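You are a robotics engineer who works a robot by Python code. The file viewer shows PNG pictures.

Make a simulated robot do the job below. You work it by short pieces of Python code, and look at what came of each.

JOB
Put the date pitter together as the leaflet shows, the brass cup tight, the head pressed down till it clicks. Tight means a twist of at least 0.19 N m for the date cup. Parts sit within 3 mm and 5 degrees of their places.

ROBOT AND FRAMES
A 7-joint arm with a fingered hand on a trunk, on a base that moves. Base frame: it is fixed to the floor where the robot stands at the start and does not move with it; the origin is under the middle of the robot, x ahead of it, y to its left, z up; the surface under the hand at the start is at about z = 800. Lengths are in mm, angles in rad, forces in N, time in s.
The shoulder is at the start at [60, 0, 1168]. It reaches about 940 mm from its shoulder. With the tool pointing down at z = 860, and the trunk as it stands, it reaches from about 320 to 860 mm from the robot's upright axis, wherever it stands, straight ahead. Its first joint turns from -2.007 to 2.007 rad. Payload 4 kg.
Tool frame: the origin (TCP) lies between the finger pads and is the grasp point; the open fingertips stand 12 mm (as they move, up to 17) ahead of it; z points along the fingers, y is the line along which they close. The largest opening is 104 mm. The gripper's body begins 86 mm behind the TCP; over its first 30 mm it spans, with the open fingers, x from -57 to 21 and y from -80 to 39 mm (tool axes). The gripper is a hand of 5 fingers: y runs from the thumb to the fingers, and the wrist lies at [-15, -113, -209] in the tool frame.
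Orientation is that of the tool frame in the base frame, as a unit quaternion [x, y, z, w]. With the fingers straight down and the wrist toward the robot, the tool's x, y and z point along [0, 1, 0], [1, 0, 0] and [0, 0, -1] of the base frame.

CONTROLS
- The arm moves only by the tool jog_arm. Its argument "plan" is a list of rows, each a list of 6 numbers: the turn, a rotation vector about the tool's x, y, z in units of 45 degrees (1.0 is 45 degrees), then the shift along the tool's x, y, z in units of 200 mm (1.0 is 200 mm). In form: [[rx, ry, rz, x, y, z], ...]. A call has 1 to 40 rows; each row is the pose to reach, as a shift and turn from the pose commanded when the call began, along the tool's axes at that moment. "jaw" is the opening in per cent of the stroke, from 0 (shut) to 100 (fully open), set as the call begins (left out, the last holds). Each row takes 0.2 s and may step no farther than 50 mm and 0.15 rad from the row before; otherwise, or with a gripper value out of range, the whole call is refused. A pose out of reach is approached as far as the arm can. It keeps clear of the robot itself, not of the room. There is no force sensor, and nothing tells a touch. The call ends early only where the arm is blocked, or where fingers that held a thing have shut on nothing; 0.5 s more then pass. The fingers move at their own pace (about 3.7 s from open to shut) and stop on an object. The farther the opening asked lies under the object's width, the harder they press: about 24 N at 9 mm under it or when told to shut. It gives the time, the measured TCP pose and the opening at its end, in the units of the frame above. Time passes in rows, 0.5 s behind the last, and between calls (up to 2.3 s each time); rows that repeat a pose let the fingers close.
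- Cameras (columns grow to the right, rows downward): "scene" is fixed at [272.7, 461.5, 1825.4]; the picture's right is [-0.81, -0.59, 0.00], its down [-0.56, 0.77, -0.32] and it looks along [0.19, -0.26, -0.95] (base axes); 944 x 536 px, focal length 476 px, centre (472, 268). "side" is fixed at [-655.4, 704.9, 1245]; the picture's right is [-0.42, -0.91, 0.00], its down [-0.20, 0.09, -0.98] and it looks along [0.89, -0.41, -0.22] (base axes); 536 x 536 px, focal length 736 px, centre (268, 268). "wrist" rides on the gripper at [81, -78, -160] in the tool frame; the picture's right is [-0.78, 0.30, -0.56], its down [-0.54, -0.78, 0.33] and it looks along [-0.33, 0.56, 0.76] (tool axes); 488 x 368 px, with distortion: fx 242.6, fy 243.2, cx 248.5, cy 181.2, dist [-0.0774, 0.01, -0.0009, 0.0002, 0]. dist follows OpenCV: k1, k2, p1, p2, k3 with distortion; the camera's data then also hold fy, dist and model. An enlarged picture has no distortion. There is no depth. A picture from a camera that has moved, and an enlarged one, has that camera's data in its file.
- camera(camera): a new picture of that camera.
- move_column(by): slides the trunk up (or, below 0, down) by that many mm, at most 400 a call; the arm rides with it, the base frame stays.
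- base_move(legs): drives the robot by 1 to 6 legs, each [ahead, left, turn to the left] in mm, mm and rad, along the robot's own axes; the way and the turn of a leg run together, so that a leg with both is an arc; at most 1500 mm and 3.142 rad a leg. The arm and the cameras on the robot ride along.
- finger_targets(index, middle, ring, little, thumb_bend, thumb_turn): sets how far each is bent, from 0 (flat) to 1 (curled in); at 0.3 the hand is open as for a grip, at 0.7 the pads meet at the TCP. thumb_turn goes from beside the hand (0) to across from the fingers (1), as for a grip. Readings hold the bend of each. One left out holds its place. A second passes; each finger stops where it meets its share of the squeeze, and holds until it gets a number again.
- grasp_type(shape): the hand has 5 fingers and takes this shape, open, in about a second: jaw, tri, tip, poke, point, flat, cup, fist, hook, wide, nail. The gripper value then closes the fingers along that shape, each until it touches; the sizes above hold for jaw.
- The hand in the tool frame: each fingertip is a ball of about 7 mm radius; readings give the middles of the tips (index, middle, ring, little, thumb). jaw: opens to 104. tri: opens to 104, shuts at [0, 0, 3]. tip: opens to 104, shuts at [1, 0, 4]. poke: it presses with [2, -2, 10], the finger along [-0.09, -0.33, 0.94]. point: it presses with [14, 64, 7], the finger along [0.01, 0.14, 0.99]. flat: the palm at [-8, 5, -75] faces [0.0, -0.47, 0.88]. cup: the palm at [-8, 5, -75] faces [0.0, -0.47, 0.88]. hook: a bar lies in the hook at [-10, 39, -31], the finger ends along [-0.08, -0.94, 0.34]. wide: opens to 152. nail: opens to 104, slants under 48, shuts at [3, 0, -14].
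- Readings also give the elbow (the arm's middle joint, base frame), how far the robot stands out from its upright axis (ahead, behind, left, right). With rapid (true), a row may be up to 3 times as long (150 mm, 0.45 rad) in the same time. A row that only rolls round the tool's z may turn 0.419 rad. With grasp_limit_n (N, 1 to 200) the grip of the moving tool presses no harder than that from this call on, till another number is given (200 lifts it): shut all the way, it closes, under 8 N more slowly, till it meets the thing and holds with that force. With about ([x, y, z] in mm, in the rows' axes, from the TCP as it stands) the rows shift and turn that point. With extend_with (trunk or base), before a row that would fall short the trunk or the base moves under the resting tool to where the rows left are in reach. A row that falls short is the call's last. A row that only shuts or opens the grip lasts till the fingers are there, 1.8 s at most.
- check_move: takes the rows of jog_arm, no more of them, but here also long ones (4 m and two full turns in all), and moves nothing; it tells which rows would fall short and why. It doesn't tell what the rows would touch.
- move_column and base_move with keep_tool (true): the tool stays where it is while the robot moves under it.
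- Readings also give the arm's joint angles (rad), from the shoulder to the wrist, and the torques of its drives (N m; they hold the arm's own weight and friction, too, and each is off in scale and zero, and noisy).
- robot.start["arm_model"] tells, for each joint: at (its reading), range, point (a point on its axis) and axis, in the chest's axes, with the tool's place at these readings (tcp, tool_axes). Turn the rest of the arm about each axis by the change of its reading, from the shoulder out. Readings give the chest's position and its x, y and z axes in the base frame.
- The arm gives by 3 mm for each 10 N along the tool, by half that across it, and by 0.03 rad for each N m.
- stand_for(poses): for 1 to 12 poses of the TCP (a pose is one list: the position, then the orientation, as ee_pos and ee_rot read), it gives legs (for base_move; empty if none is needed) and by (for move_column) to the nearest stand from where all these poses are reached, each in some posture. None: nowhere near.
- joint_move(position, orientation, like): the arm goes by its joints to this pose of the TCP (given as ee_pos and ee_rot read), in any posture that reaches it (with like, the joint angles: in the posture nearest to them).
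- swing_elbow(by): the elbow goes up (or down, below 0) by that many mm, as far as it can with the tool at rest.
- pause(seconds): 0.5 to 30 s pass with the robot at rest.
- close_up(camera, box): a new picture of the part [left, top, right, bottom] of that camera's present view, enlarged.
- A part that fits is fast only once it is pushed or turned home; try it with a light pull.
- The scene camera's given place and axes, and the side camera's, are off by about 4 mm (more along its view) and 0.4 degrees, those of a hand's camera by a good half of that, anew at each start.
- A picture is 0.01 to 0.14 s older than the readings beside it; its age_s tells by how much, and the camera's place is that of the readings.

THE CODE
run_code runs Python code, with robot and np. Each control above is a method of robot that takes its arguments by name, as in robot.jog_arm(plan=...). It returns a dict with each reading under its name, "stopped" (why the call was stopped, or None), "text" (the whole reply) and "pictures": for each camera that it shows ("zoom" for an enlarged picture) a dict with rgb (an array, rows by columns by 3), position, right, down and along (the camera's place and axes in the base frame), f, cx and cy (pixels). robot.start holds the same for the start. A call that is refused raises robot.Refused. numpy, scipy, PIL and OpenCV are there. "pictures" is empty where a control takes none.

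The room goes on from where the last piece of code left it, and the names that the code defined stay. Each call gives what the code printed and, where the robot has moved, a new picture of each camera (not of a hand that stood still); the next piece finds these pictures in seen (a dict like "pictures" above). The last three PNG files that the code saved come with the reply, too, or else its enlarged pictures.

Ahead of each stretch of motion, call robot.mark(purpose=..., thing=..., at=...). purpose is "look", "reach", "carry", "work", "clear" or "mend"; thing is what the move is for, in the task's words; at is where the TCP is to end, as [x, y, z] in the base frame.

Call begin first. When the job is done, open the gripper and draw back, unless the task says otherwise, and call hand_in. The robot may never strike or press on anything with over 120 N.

Request:
begin()

```text
The code runs in /workdir/runs/start0.
time: 0.0
ee_pos: [523.2, 156.1, 1165.3]
ee_rot: [0.707, 0.708, 0.0, -0.001]
grip_width: 103.6
shape: jaw
bend: [0.3, 0.3, 0.3, 0.3, 0.3, 0.97]
fingertips: [[6.0, 57.8, 3.5], [-11.6, 58.5, 3.9], [-27.5, 58.7, 0.2], [-42.7, 57.2, -18.7], [-0.3, -59.3, 1.6]]
joint angles: [-0.424, 0.155, -0.051, 1.82, -0.394, 0.592, 0.642]
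joint torques: [0.61, -10.77, -0.06, -7.76, -0.19, -0.96, 0.08]
elbow: [111.9, 20.0, 1513.6]
trunk travel left (down, up): [-748.0, 242.0]
robot x, y, heading: [-0.6, -2.6, 0.001]
stands out: [600.0, 276.0, 276.0, 276.0]
chest position: [0.8, 1.1, 1167.7]
chest axes: [[1.0, 0.0, -0.001], [0.0, 1.0, -0.001], [0.001, 0.001, 1.0]]
at 0 s; pictures: scene, wrist, side
```

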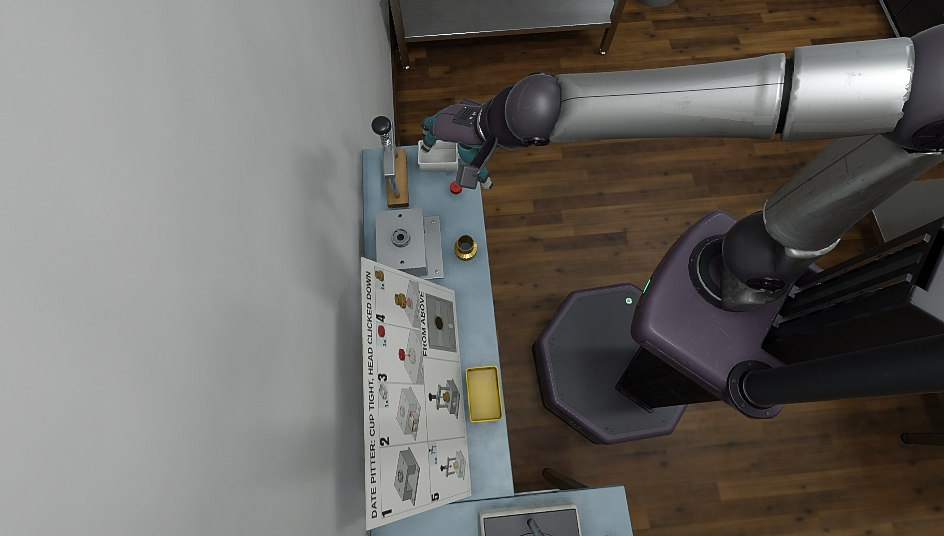

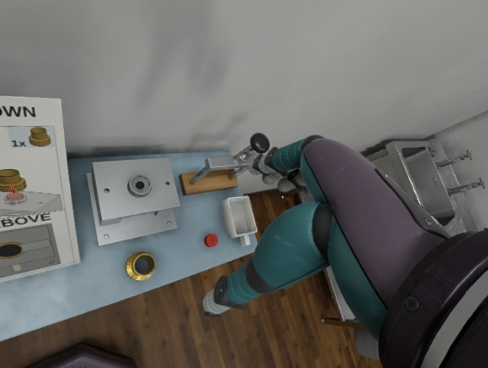

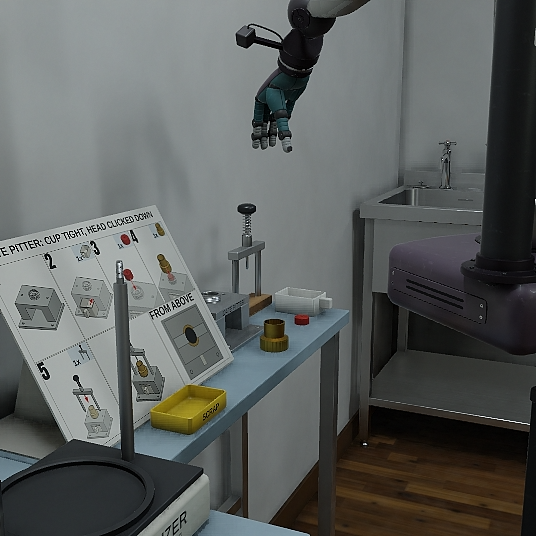

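```python
from PIL import Image
import cv2
print(robot.start.keys())
print(robot.start['arm_model'])
def zoom(cam,box,name=None,rot=0):
    r=robot.close_up(camera=cam,box=box)
    p=r['pictures']['zoom']
    if name:
        im=Image.fromarray(p['rgb'])
        if rot: im=im.rotate(rot,expand=True)
        im.save(name)
    return p
p=zoom('scene',[340,250,500,535],'a.png',-90)
print(p['rgb'].shape,{k:v for k,v in p.items() if k!='rgb'})
p=zoom('side',[0,195,250,445],'b.png')
p=zoom('side',[180,190,360,370],'c.png')
```

```text
dict_keys(['stopped', 'text', 'time', 'ee_pos', 'ee_rot', 'grip_width', 'shape', 'bend', 'fingertips', 'joint angles', 'joint torques', 'elbow', 'trunk travel left (down, up)', 'robot x, y, heading', 'stands out', 'chest position', 'chest axes', 'pictures', 'arm_model'])
{'at': [-0.42464, 0.15603, -0.05009, 1.81985, -0.39375, 0.59167, 0.64141], 'range': [[-1.95477, 1.95477], [-0.31416, 2.70526], [-2.56563, 2.56563], [0.03491, 2.6529], [-2.86234, 2.86234], [-2.00713, 2.00713], [-3.00197, 3.00197]], 'point': [[58.9, -1.1, -99.8], [58.8, -1.2, 0.2], [73.6, 5.4, 103.9], [108.1, 20.9, 346.0], [204.0, 58.3, 302.0], [407.9, 137.9, 208.5], [450.1, 138.0, 152.6]], 'axis': [[0.001, 0.001, -1.0], [-0.412, 0.9112, 0.0005], [0.1407, 0.063, 0.988], [-0.3665, 0.9304, -0.0072], [0.8567, 0.3344, -0.3928], [-0.4777, 0.8016, -0.3595], [0.6024, 0.0011, -0.7982]], 'slides': [False, False, False, False, False, False, False], 'tcp': [521.5, 153.2, -0.6], 'tool_axes': [[-0.0002, 1.0, 0.0013], [1.0, 0.0002, 0.0008], [0.0008, 0.0013, -1.0]]}
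(536, 944, 3) {'position': array([ 272.7,  461.5, 1825.4]), 'right': array([-0.808 , -0.5892,  0.    ]), 'down': array([-0.5578,  0.765 , -0.3219]), 'along': array([ 0.1897, -0.2601, -0.9468]), 'f': 896.2, 'cx': 569.8, 'cy': 33.9, 'age_s': 0.115}
at 0 s; pictures: a.png, b.png, c.png
```

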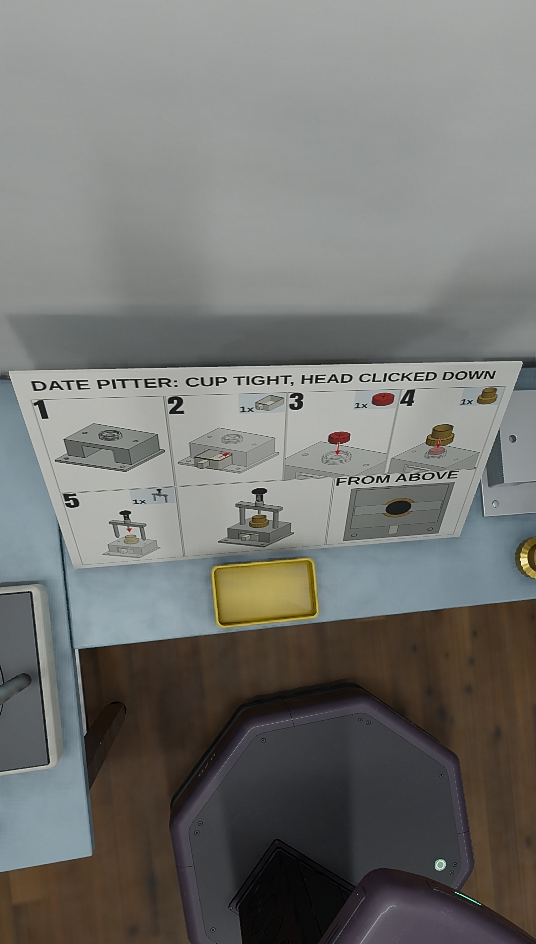

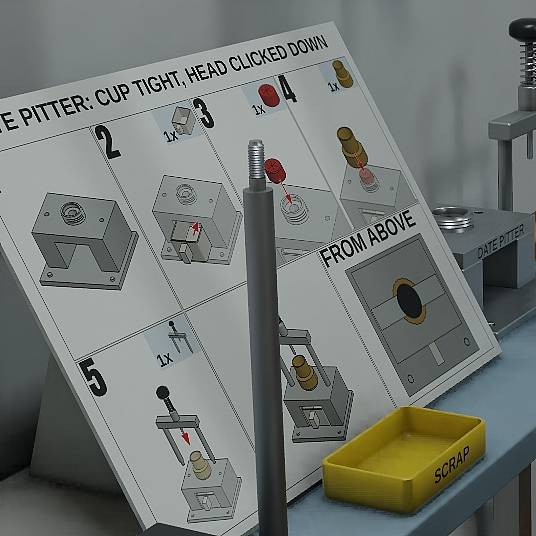

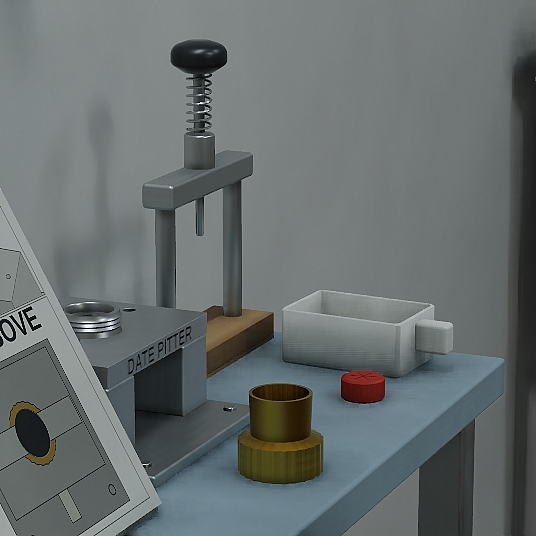

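```python
def up(p,name,s=1,rot=0):
    im=Image.fromarray(p['rgb'])
    if rot: im=im.rotate(rot,expand=True)
    if s!=1: im=im.resize((int(im.width*s),int(im.height*s)),Image.LANCZOS)
    im.save(name)
ps=[zoom('scene',b) for b in ([372,385,432,445],[370,325,430,385],[368,265,428,335])]
for p,n in zip(ps,'abc'):
    im=Image.fromarray(p['rgb'][:,190:754]).rotate(-90,expand=True).resize((1072,1128),Image.LANCZOS); im.save(n+'.png')
```

```text
at 0 s; pictures: a.png, b.png, c.png
```

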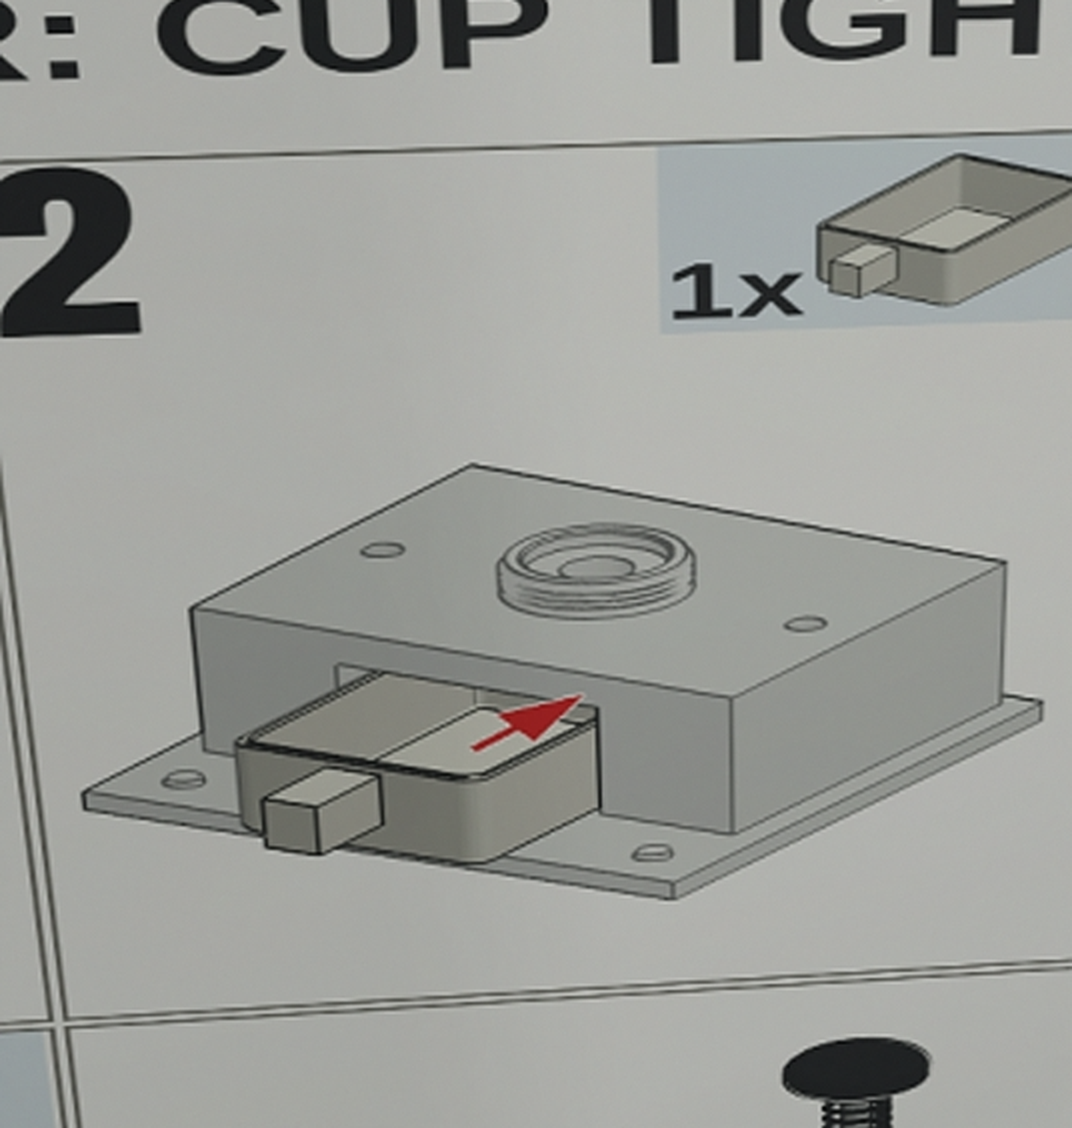

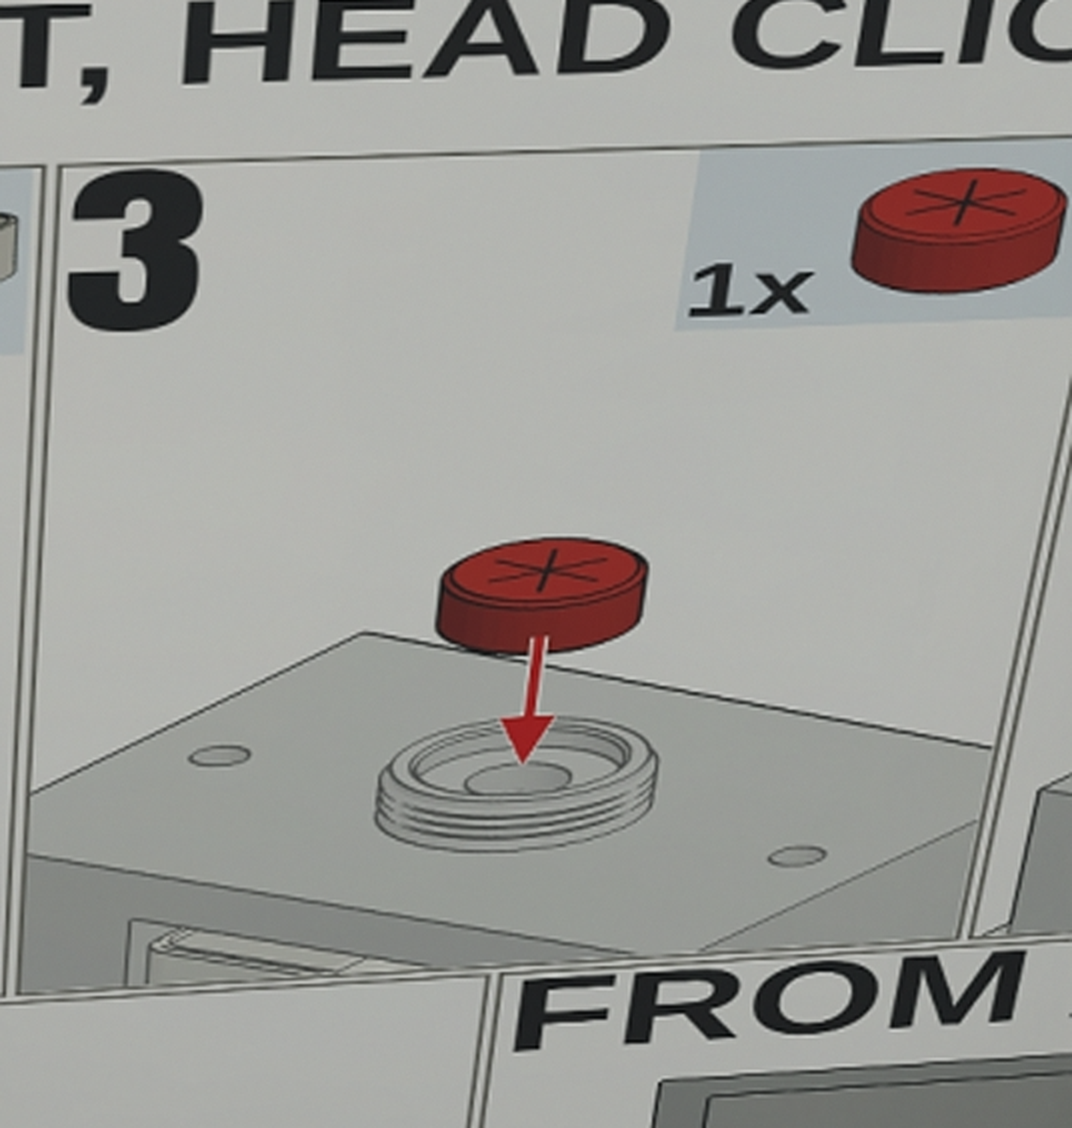

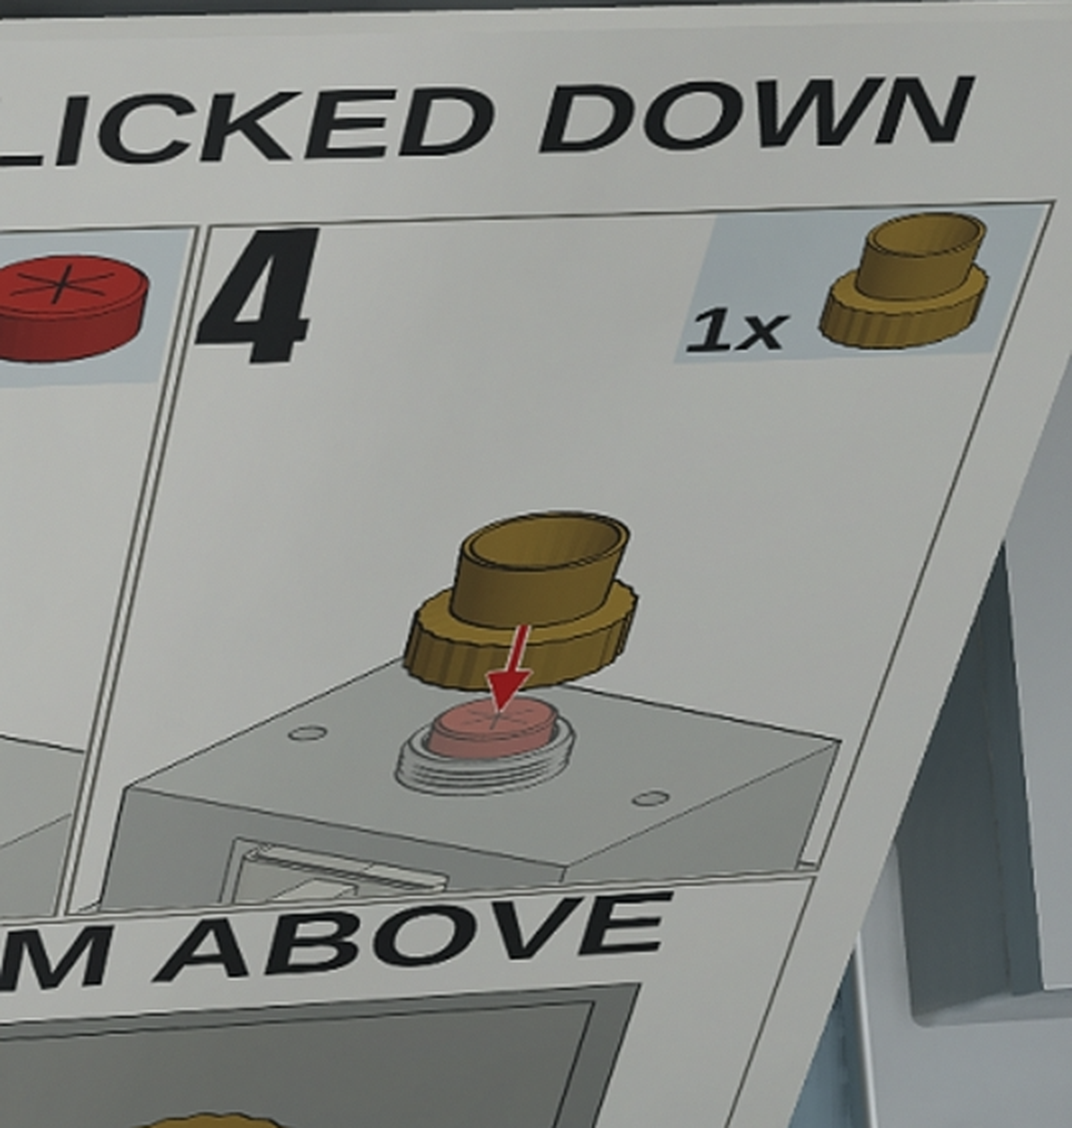

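```python
ps=[zoom('scene',b) for b in ([420,435,480,495],[415,370,475,430],[405,288,475,358])]
for p,n in zip(ps,'abc'):
    im=Image.fromarray(p['rgb'][:,190:754]).rotate(-90,expand=True).resize((1072,1128),Image.LANCZOS); im.save(n+'.png')
```

```text
at 0 s; pictures: a.png, b.png, c.png
```

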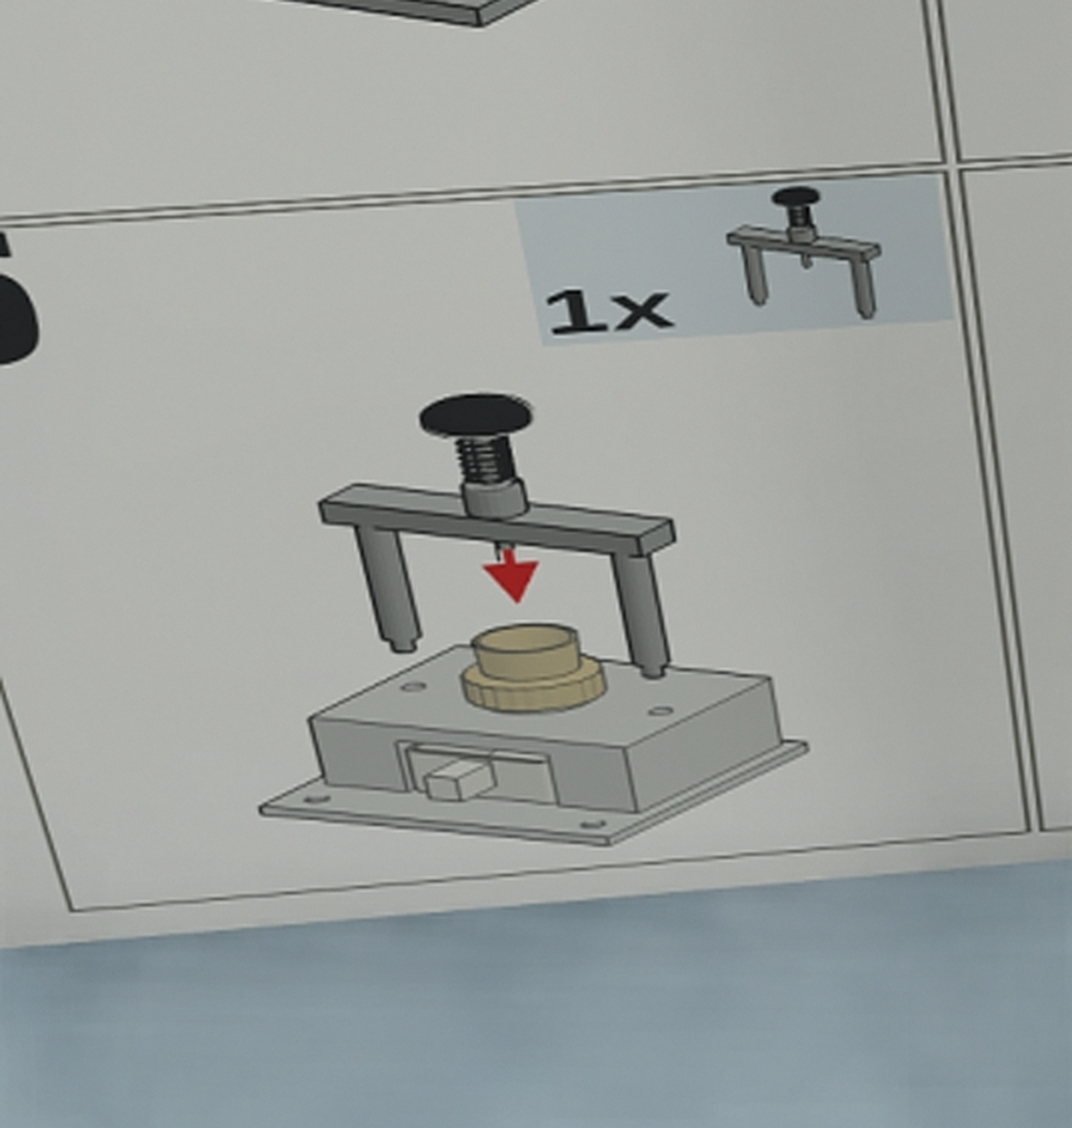

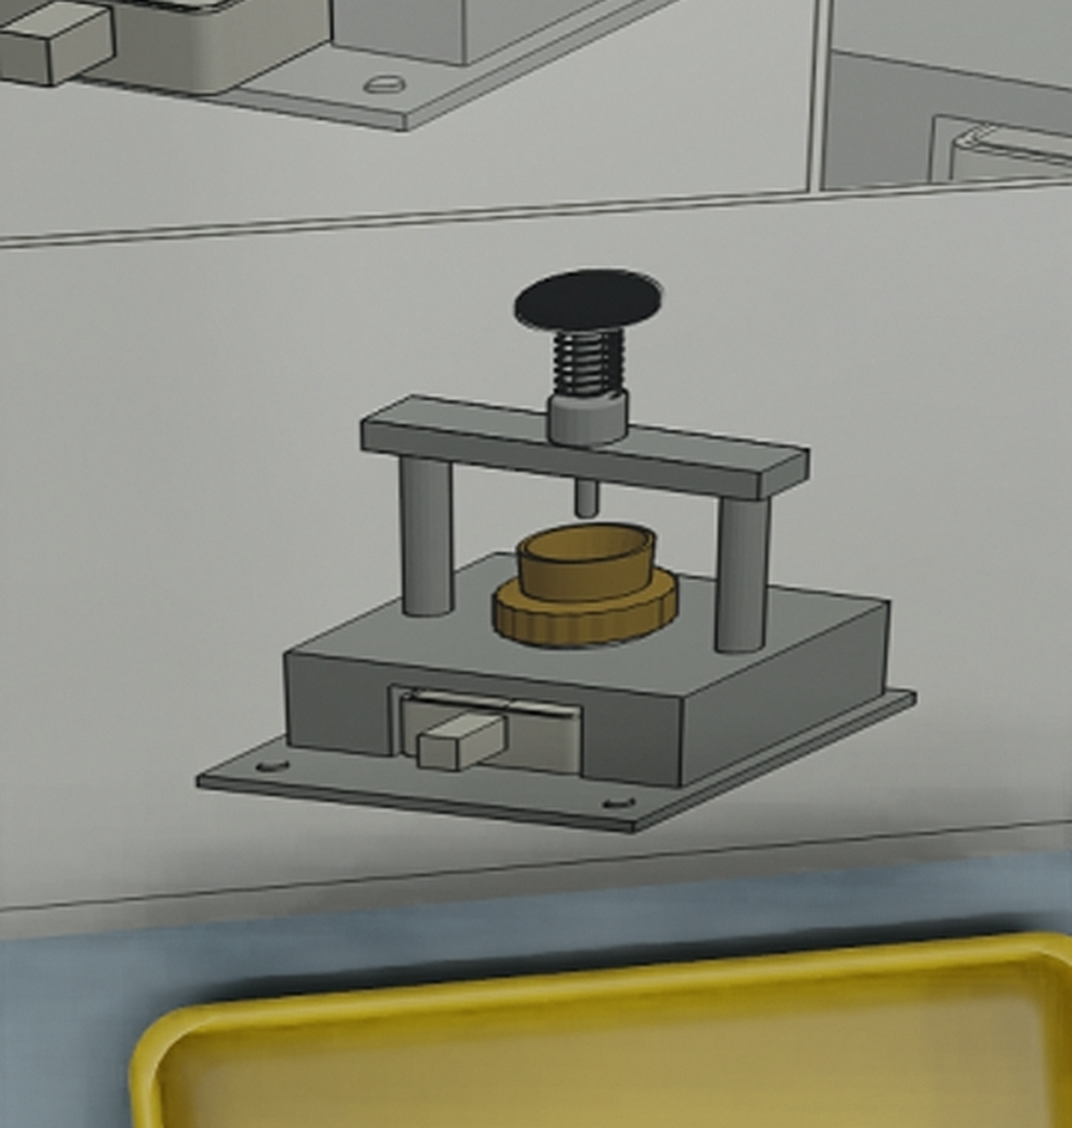

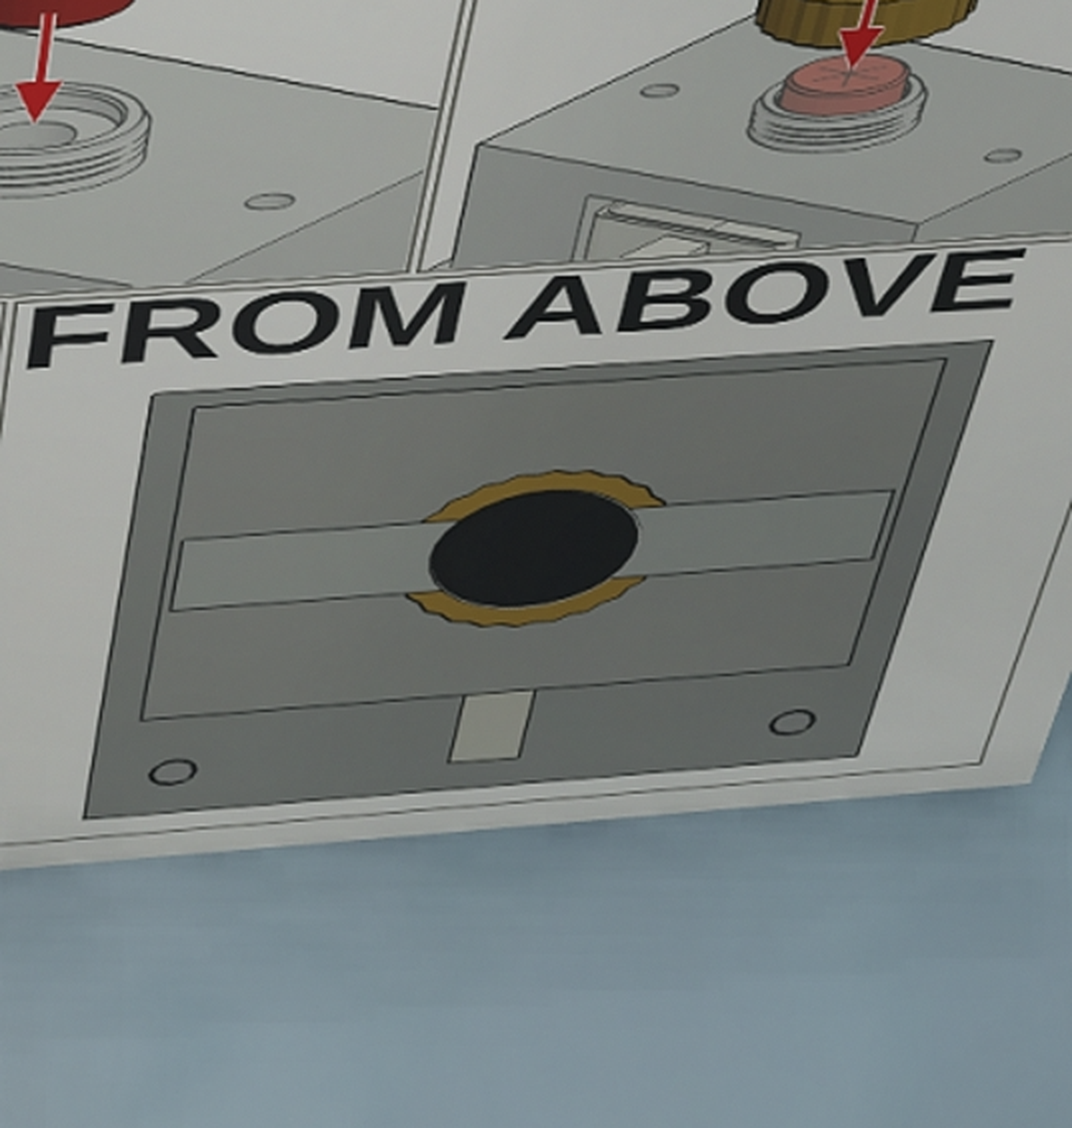

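```python
S1=zoom('scene',[350,110,510,200],'a.png')
S2=zoom('scene',[350,195,510,285],'b.png')
W1=zoom('wrist',[80,130,280,290]); up(W1,'c.png',2)
print({k:v for k,v in W1.items() if k!='rgb'})
```

```text
{'position': array([ 446.3,  236.2, 1326.3]), 'right': array([ 0.297 , -0.7761,  0.5563]), 'down': array([-0.7777, -0.5346, -0.3306]), 'along': array([ 0.554 , -0.3345, -0.7623]), 'f': 537.4, 'cx': 406.0, 'cy': 117.6, 'age_s': 0.108}
at 0 s; pictures: a.png, b.png, c.png
```

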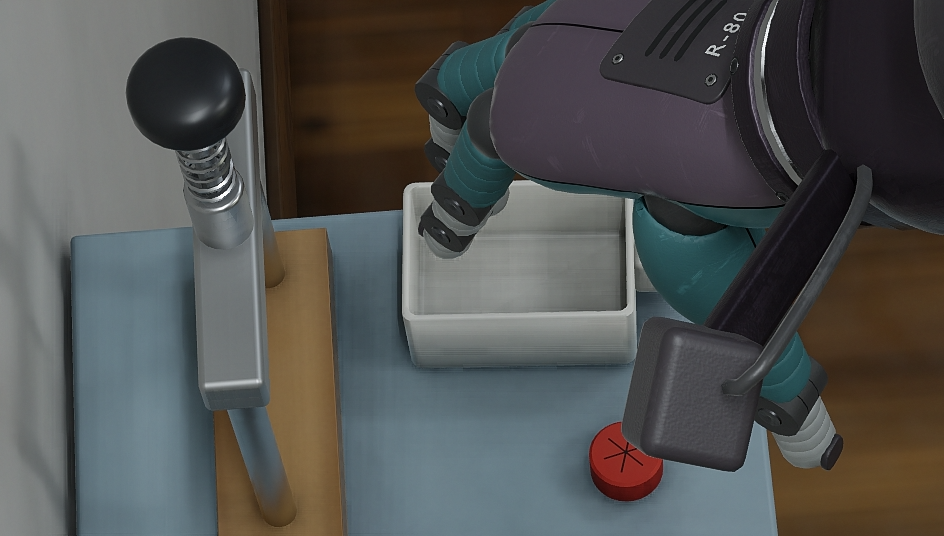

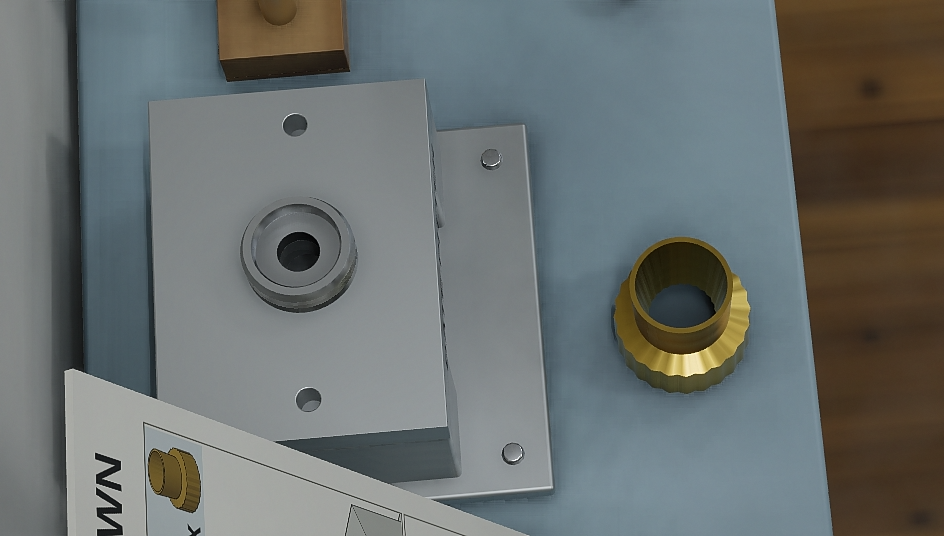

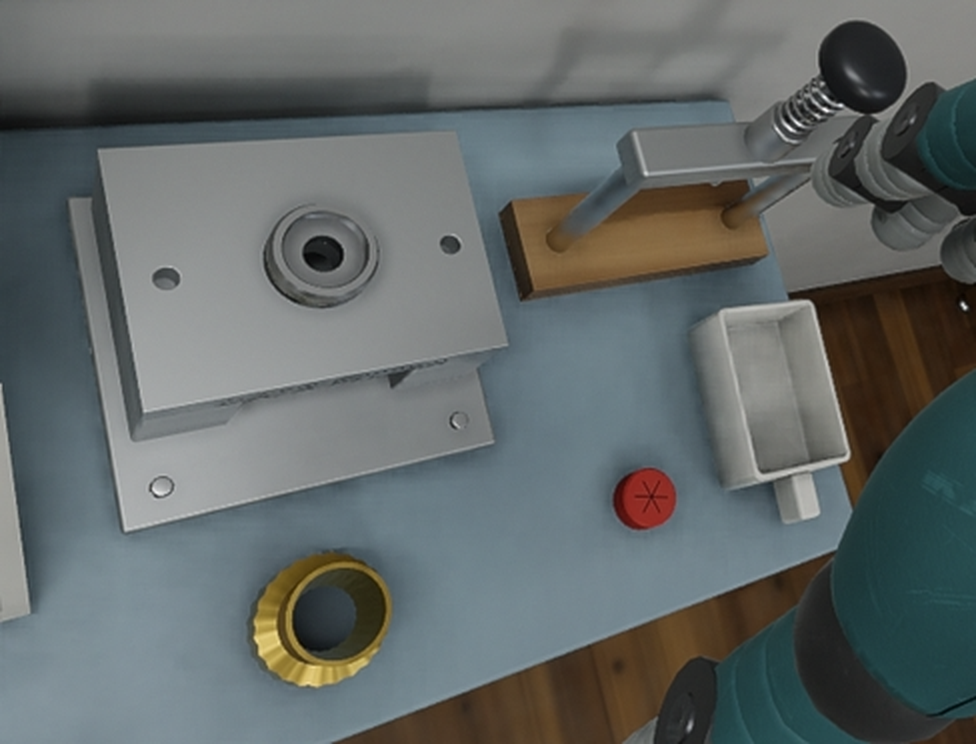

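```python
D1=zoom('side',[195,275,285,365]); up(D1,'a.png',2)
D2=zoom('side',[262,270,352,360]); up(D2,'b.png',2)
D3=zoom('side',[190,198,310,318]); up(D3,'c.png',2)
for p in (S1,S2,D1,D2,D3): print({k:v for k,v in p.items() if k!='rgb'})
```

```text
{'position': array([ 272.7,  461.5, 1825.4]), 'right': array([-0.808 , -0.5892,  0.    ]), 'down': array([-0.5578,  0.765 , -0.3219]), 'along': array([ 0.1897, -0.2601, -0.9468]), 'f': 2811.4, 'cx': 719.8, 'cy': 934.7, 'age_s': 0.115}
{'position': array([ 272.7,  461.5, 1825.4]), 'right': array([-0.808 , -0.5892,  0.    ]), 'down': array([-0.5578,  0.765 , -0.3219]), 'along': array([ 0.1897, -0.2601, -0.9468]), 'f': 2811.4, 'cx': 719.8, 'cy': 433.2, 'age_s': 0.115}
{'position': array([-655.4,  704.9, 1245. ]), 'right': array([-0.4183, -0.9083,  0.    ]), 'down': array([-0.2015,  0.0928, -0.9751]), 'along': array([ 0.8857, -0.4079, -0.2219]), 'f': 4385.2, 'cx': 434.8, 'cy': -41.7, 'age_s': 0.119}
{'position': array([-655.4,  704.9, 1245. ]), 'right': array([-0.4183, -0.9083,  0.    ]), 'down': array([-0.2015,  0.0928, -0.9751]), 'along': array([ 0.8857, -0.4079, -0.2219]), 'f': 4385.2, 'cx': 35.7, 'cy': -11.9, 'age_s': 0.119}
{'position': array([-655.4,  704.9, 1245. ]), 'right': array([-0.4183, -0.9083,  0.    ]), 'down': array([-0.2015,  0.0928, -0.9751]), 'along': array([ 0.8857, -0.4079, -0.2219]), 'f': 3288.9, 'cx': 348.4, 'cy': 312.7, 'age_s': 0.119}
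at 0 s; pictures: a.png, b.png, c.png
```

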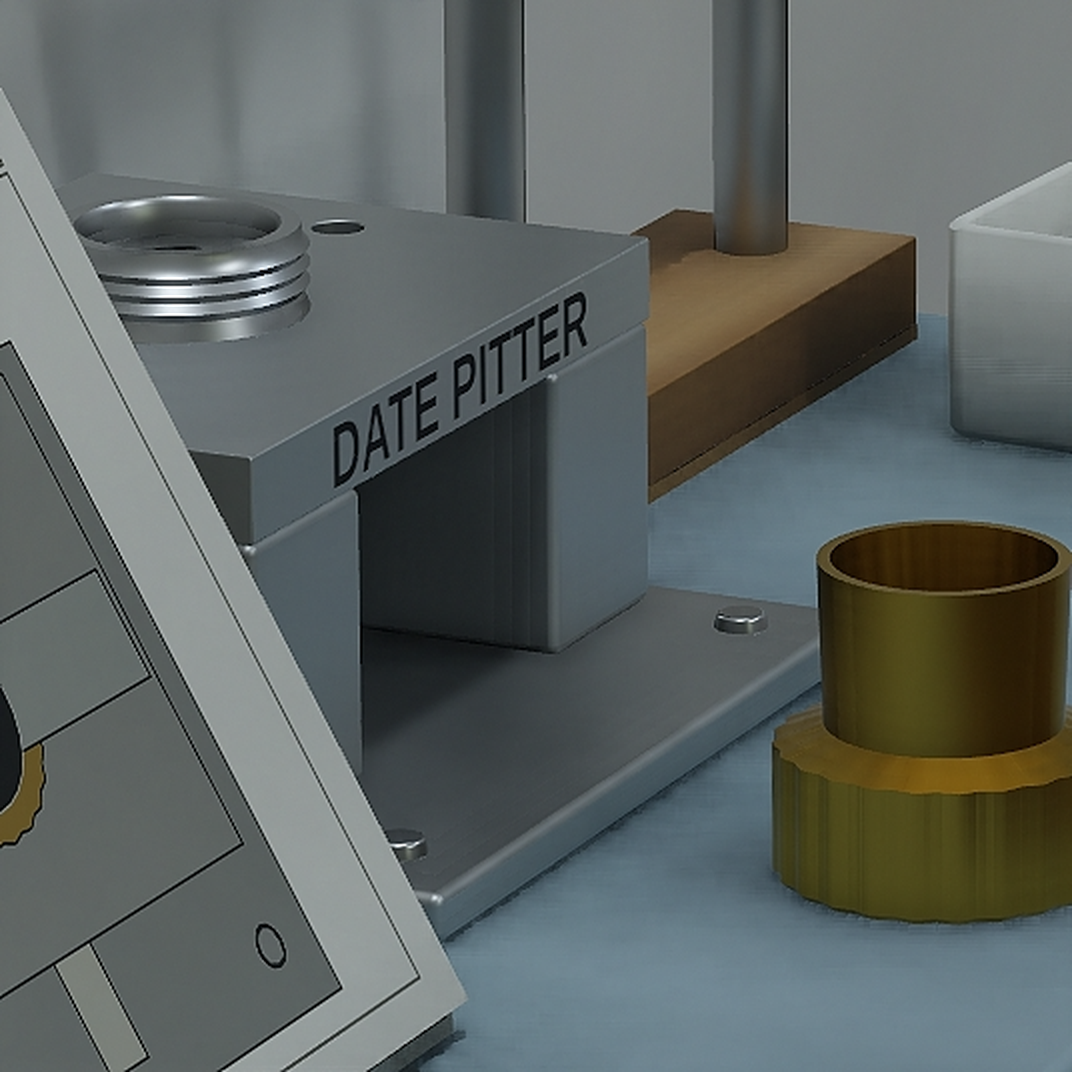

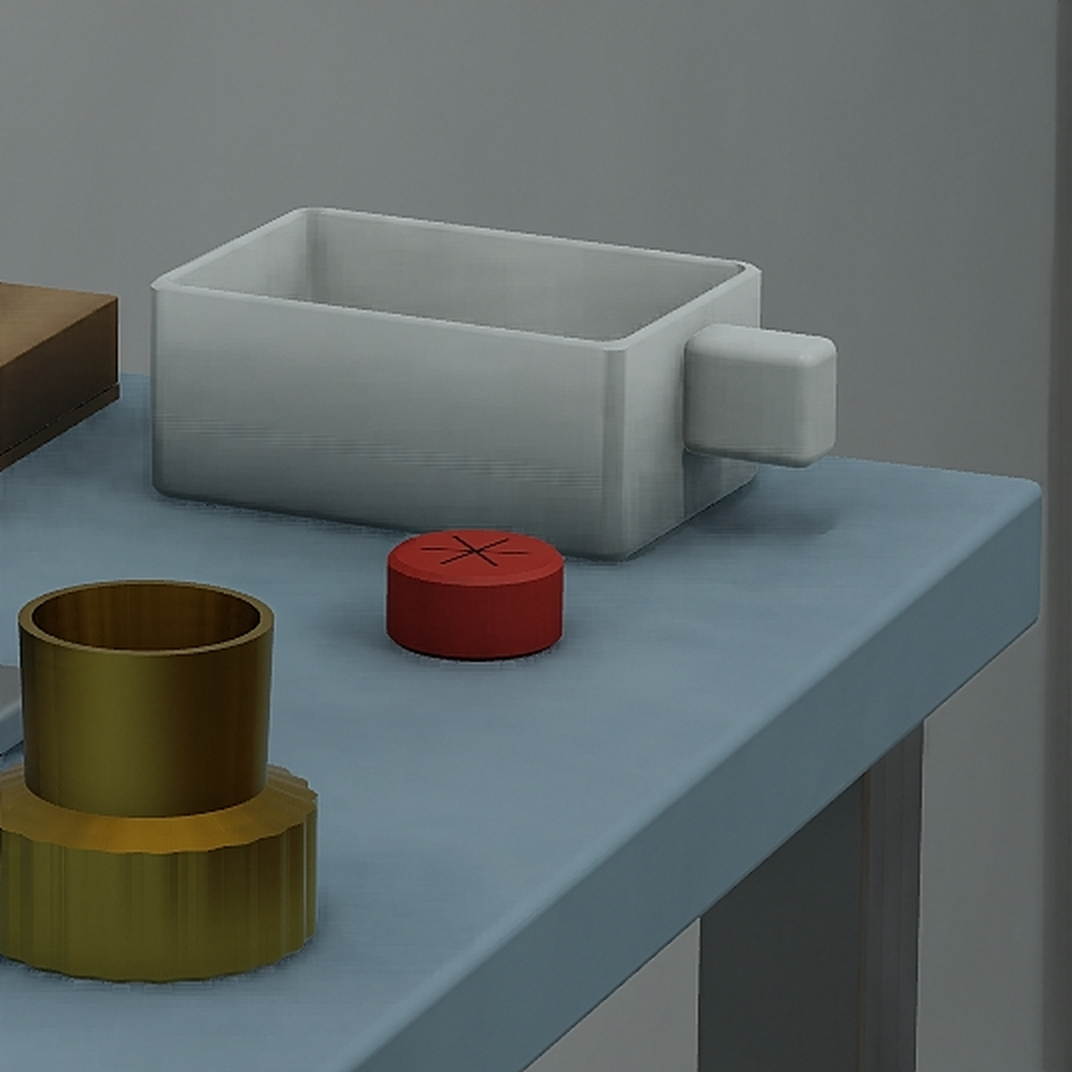

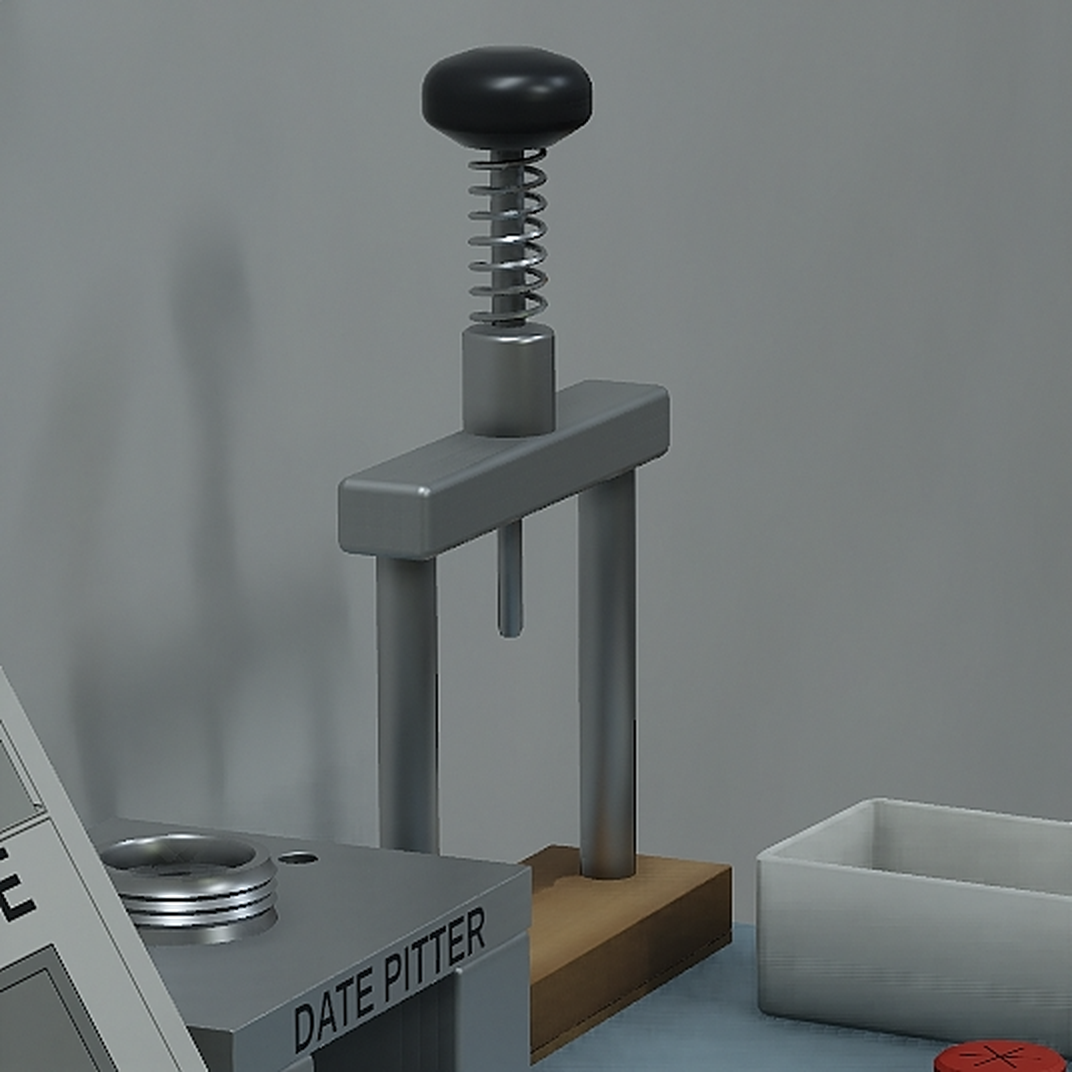

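```python
W2=zoom('wrist',[80,155,190,250]); up(W2,'a.png',2)
W3=zoom('wrist',[180,185,270,255]); up(W3,'b.png',2)
W4=zoom('wrist',[175,128,275,200]); up(W4,'c.png',2)
W5=zoom('wrist',[100,230,180,290])
for p in (W2,W3,W4): print({k:v for k,v in p.items() if k!='rgb'})
print({k:v for k,v in robot.start['pictures']['wrist'].items() if k!='rgb'})
print(robot.start['ee_rot'],robot.start['ee_pos'])
```

```text
{'position': array([ 446.3,  236.2, 1326.3]), 'right': array([ 0.297 , -0.7761,  0.5563]), 'down': array([-0.7777, -0.5346, -0.3306]), 'along': array([ 0.554 , -0.3345, -0.7623]), 'f': 912.3, 'cx': 686.2, 'cy': 101.7, 'age_s': 0.108}
{'position': array([ 446.3,  236.2, 1326.3]), 'right': array([ 0.297 , -0.7761,  0.5563]), 'down': array([-0.7777, -0.5346, -0.3306]), 'along': array([ 0.554 , -0.3345, -0.7623]), 'f': 1275.2, 'cx': 369.5, 'cy': -20.2, 'age_s': 0.108}
{'position': array([ 446.3,  236.2, 1326.3]), 'right': array([ 0.297 , -0.7761,  0.5563]), 'down': array([-0.7777, -0.5346, -0.3306]), 'along': array([ 0.554 , -0.3345, -0.7623]), 'f': 1173.3, 'cx': 359.2, 'cy': 269.8, 'age_s': 0.108}
{'position': array([ 446.3,  236.2, 1326.3]), 'right': array([ 0.297 , -0.7761,  0.5563]), 'down': array([-0.7777, -0.5346, -0.3306]), 'along': array([ 0.554 , -0.3345, -0.7623]), 'f': 242.6, 'cx': 248.5, 'cy': 181.2, 'fy': 243.2, 'dist': array([-0.0774,  0.01  , -0.0009,  0.0002,  0.    ]), 'model': 'radial', 'age_s': 0.108}
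[0.707, 0.708, 0.0, -0.001] [523.2, 156.1, 1165.3]
at 0 s; pictures: a.png, b.png, c.png
```

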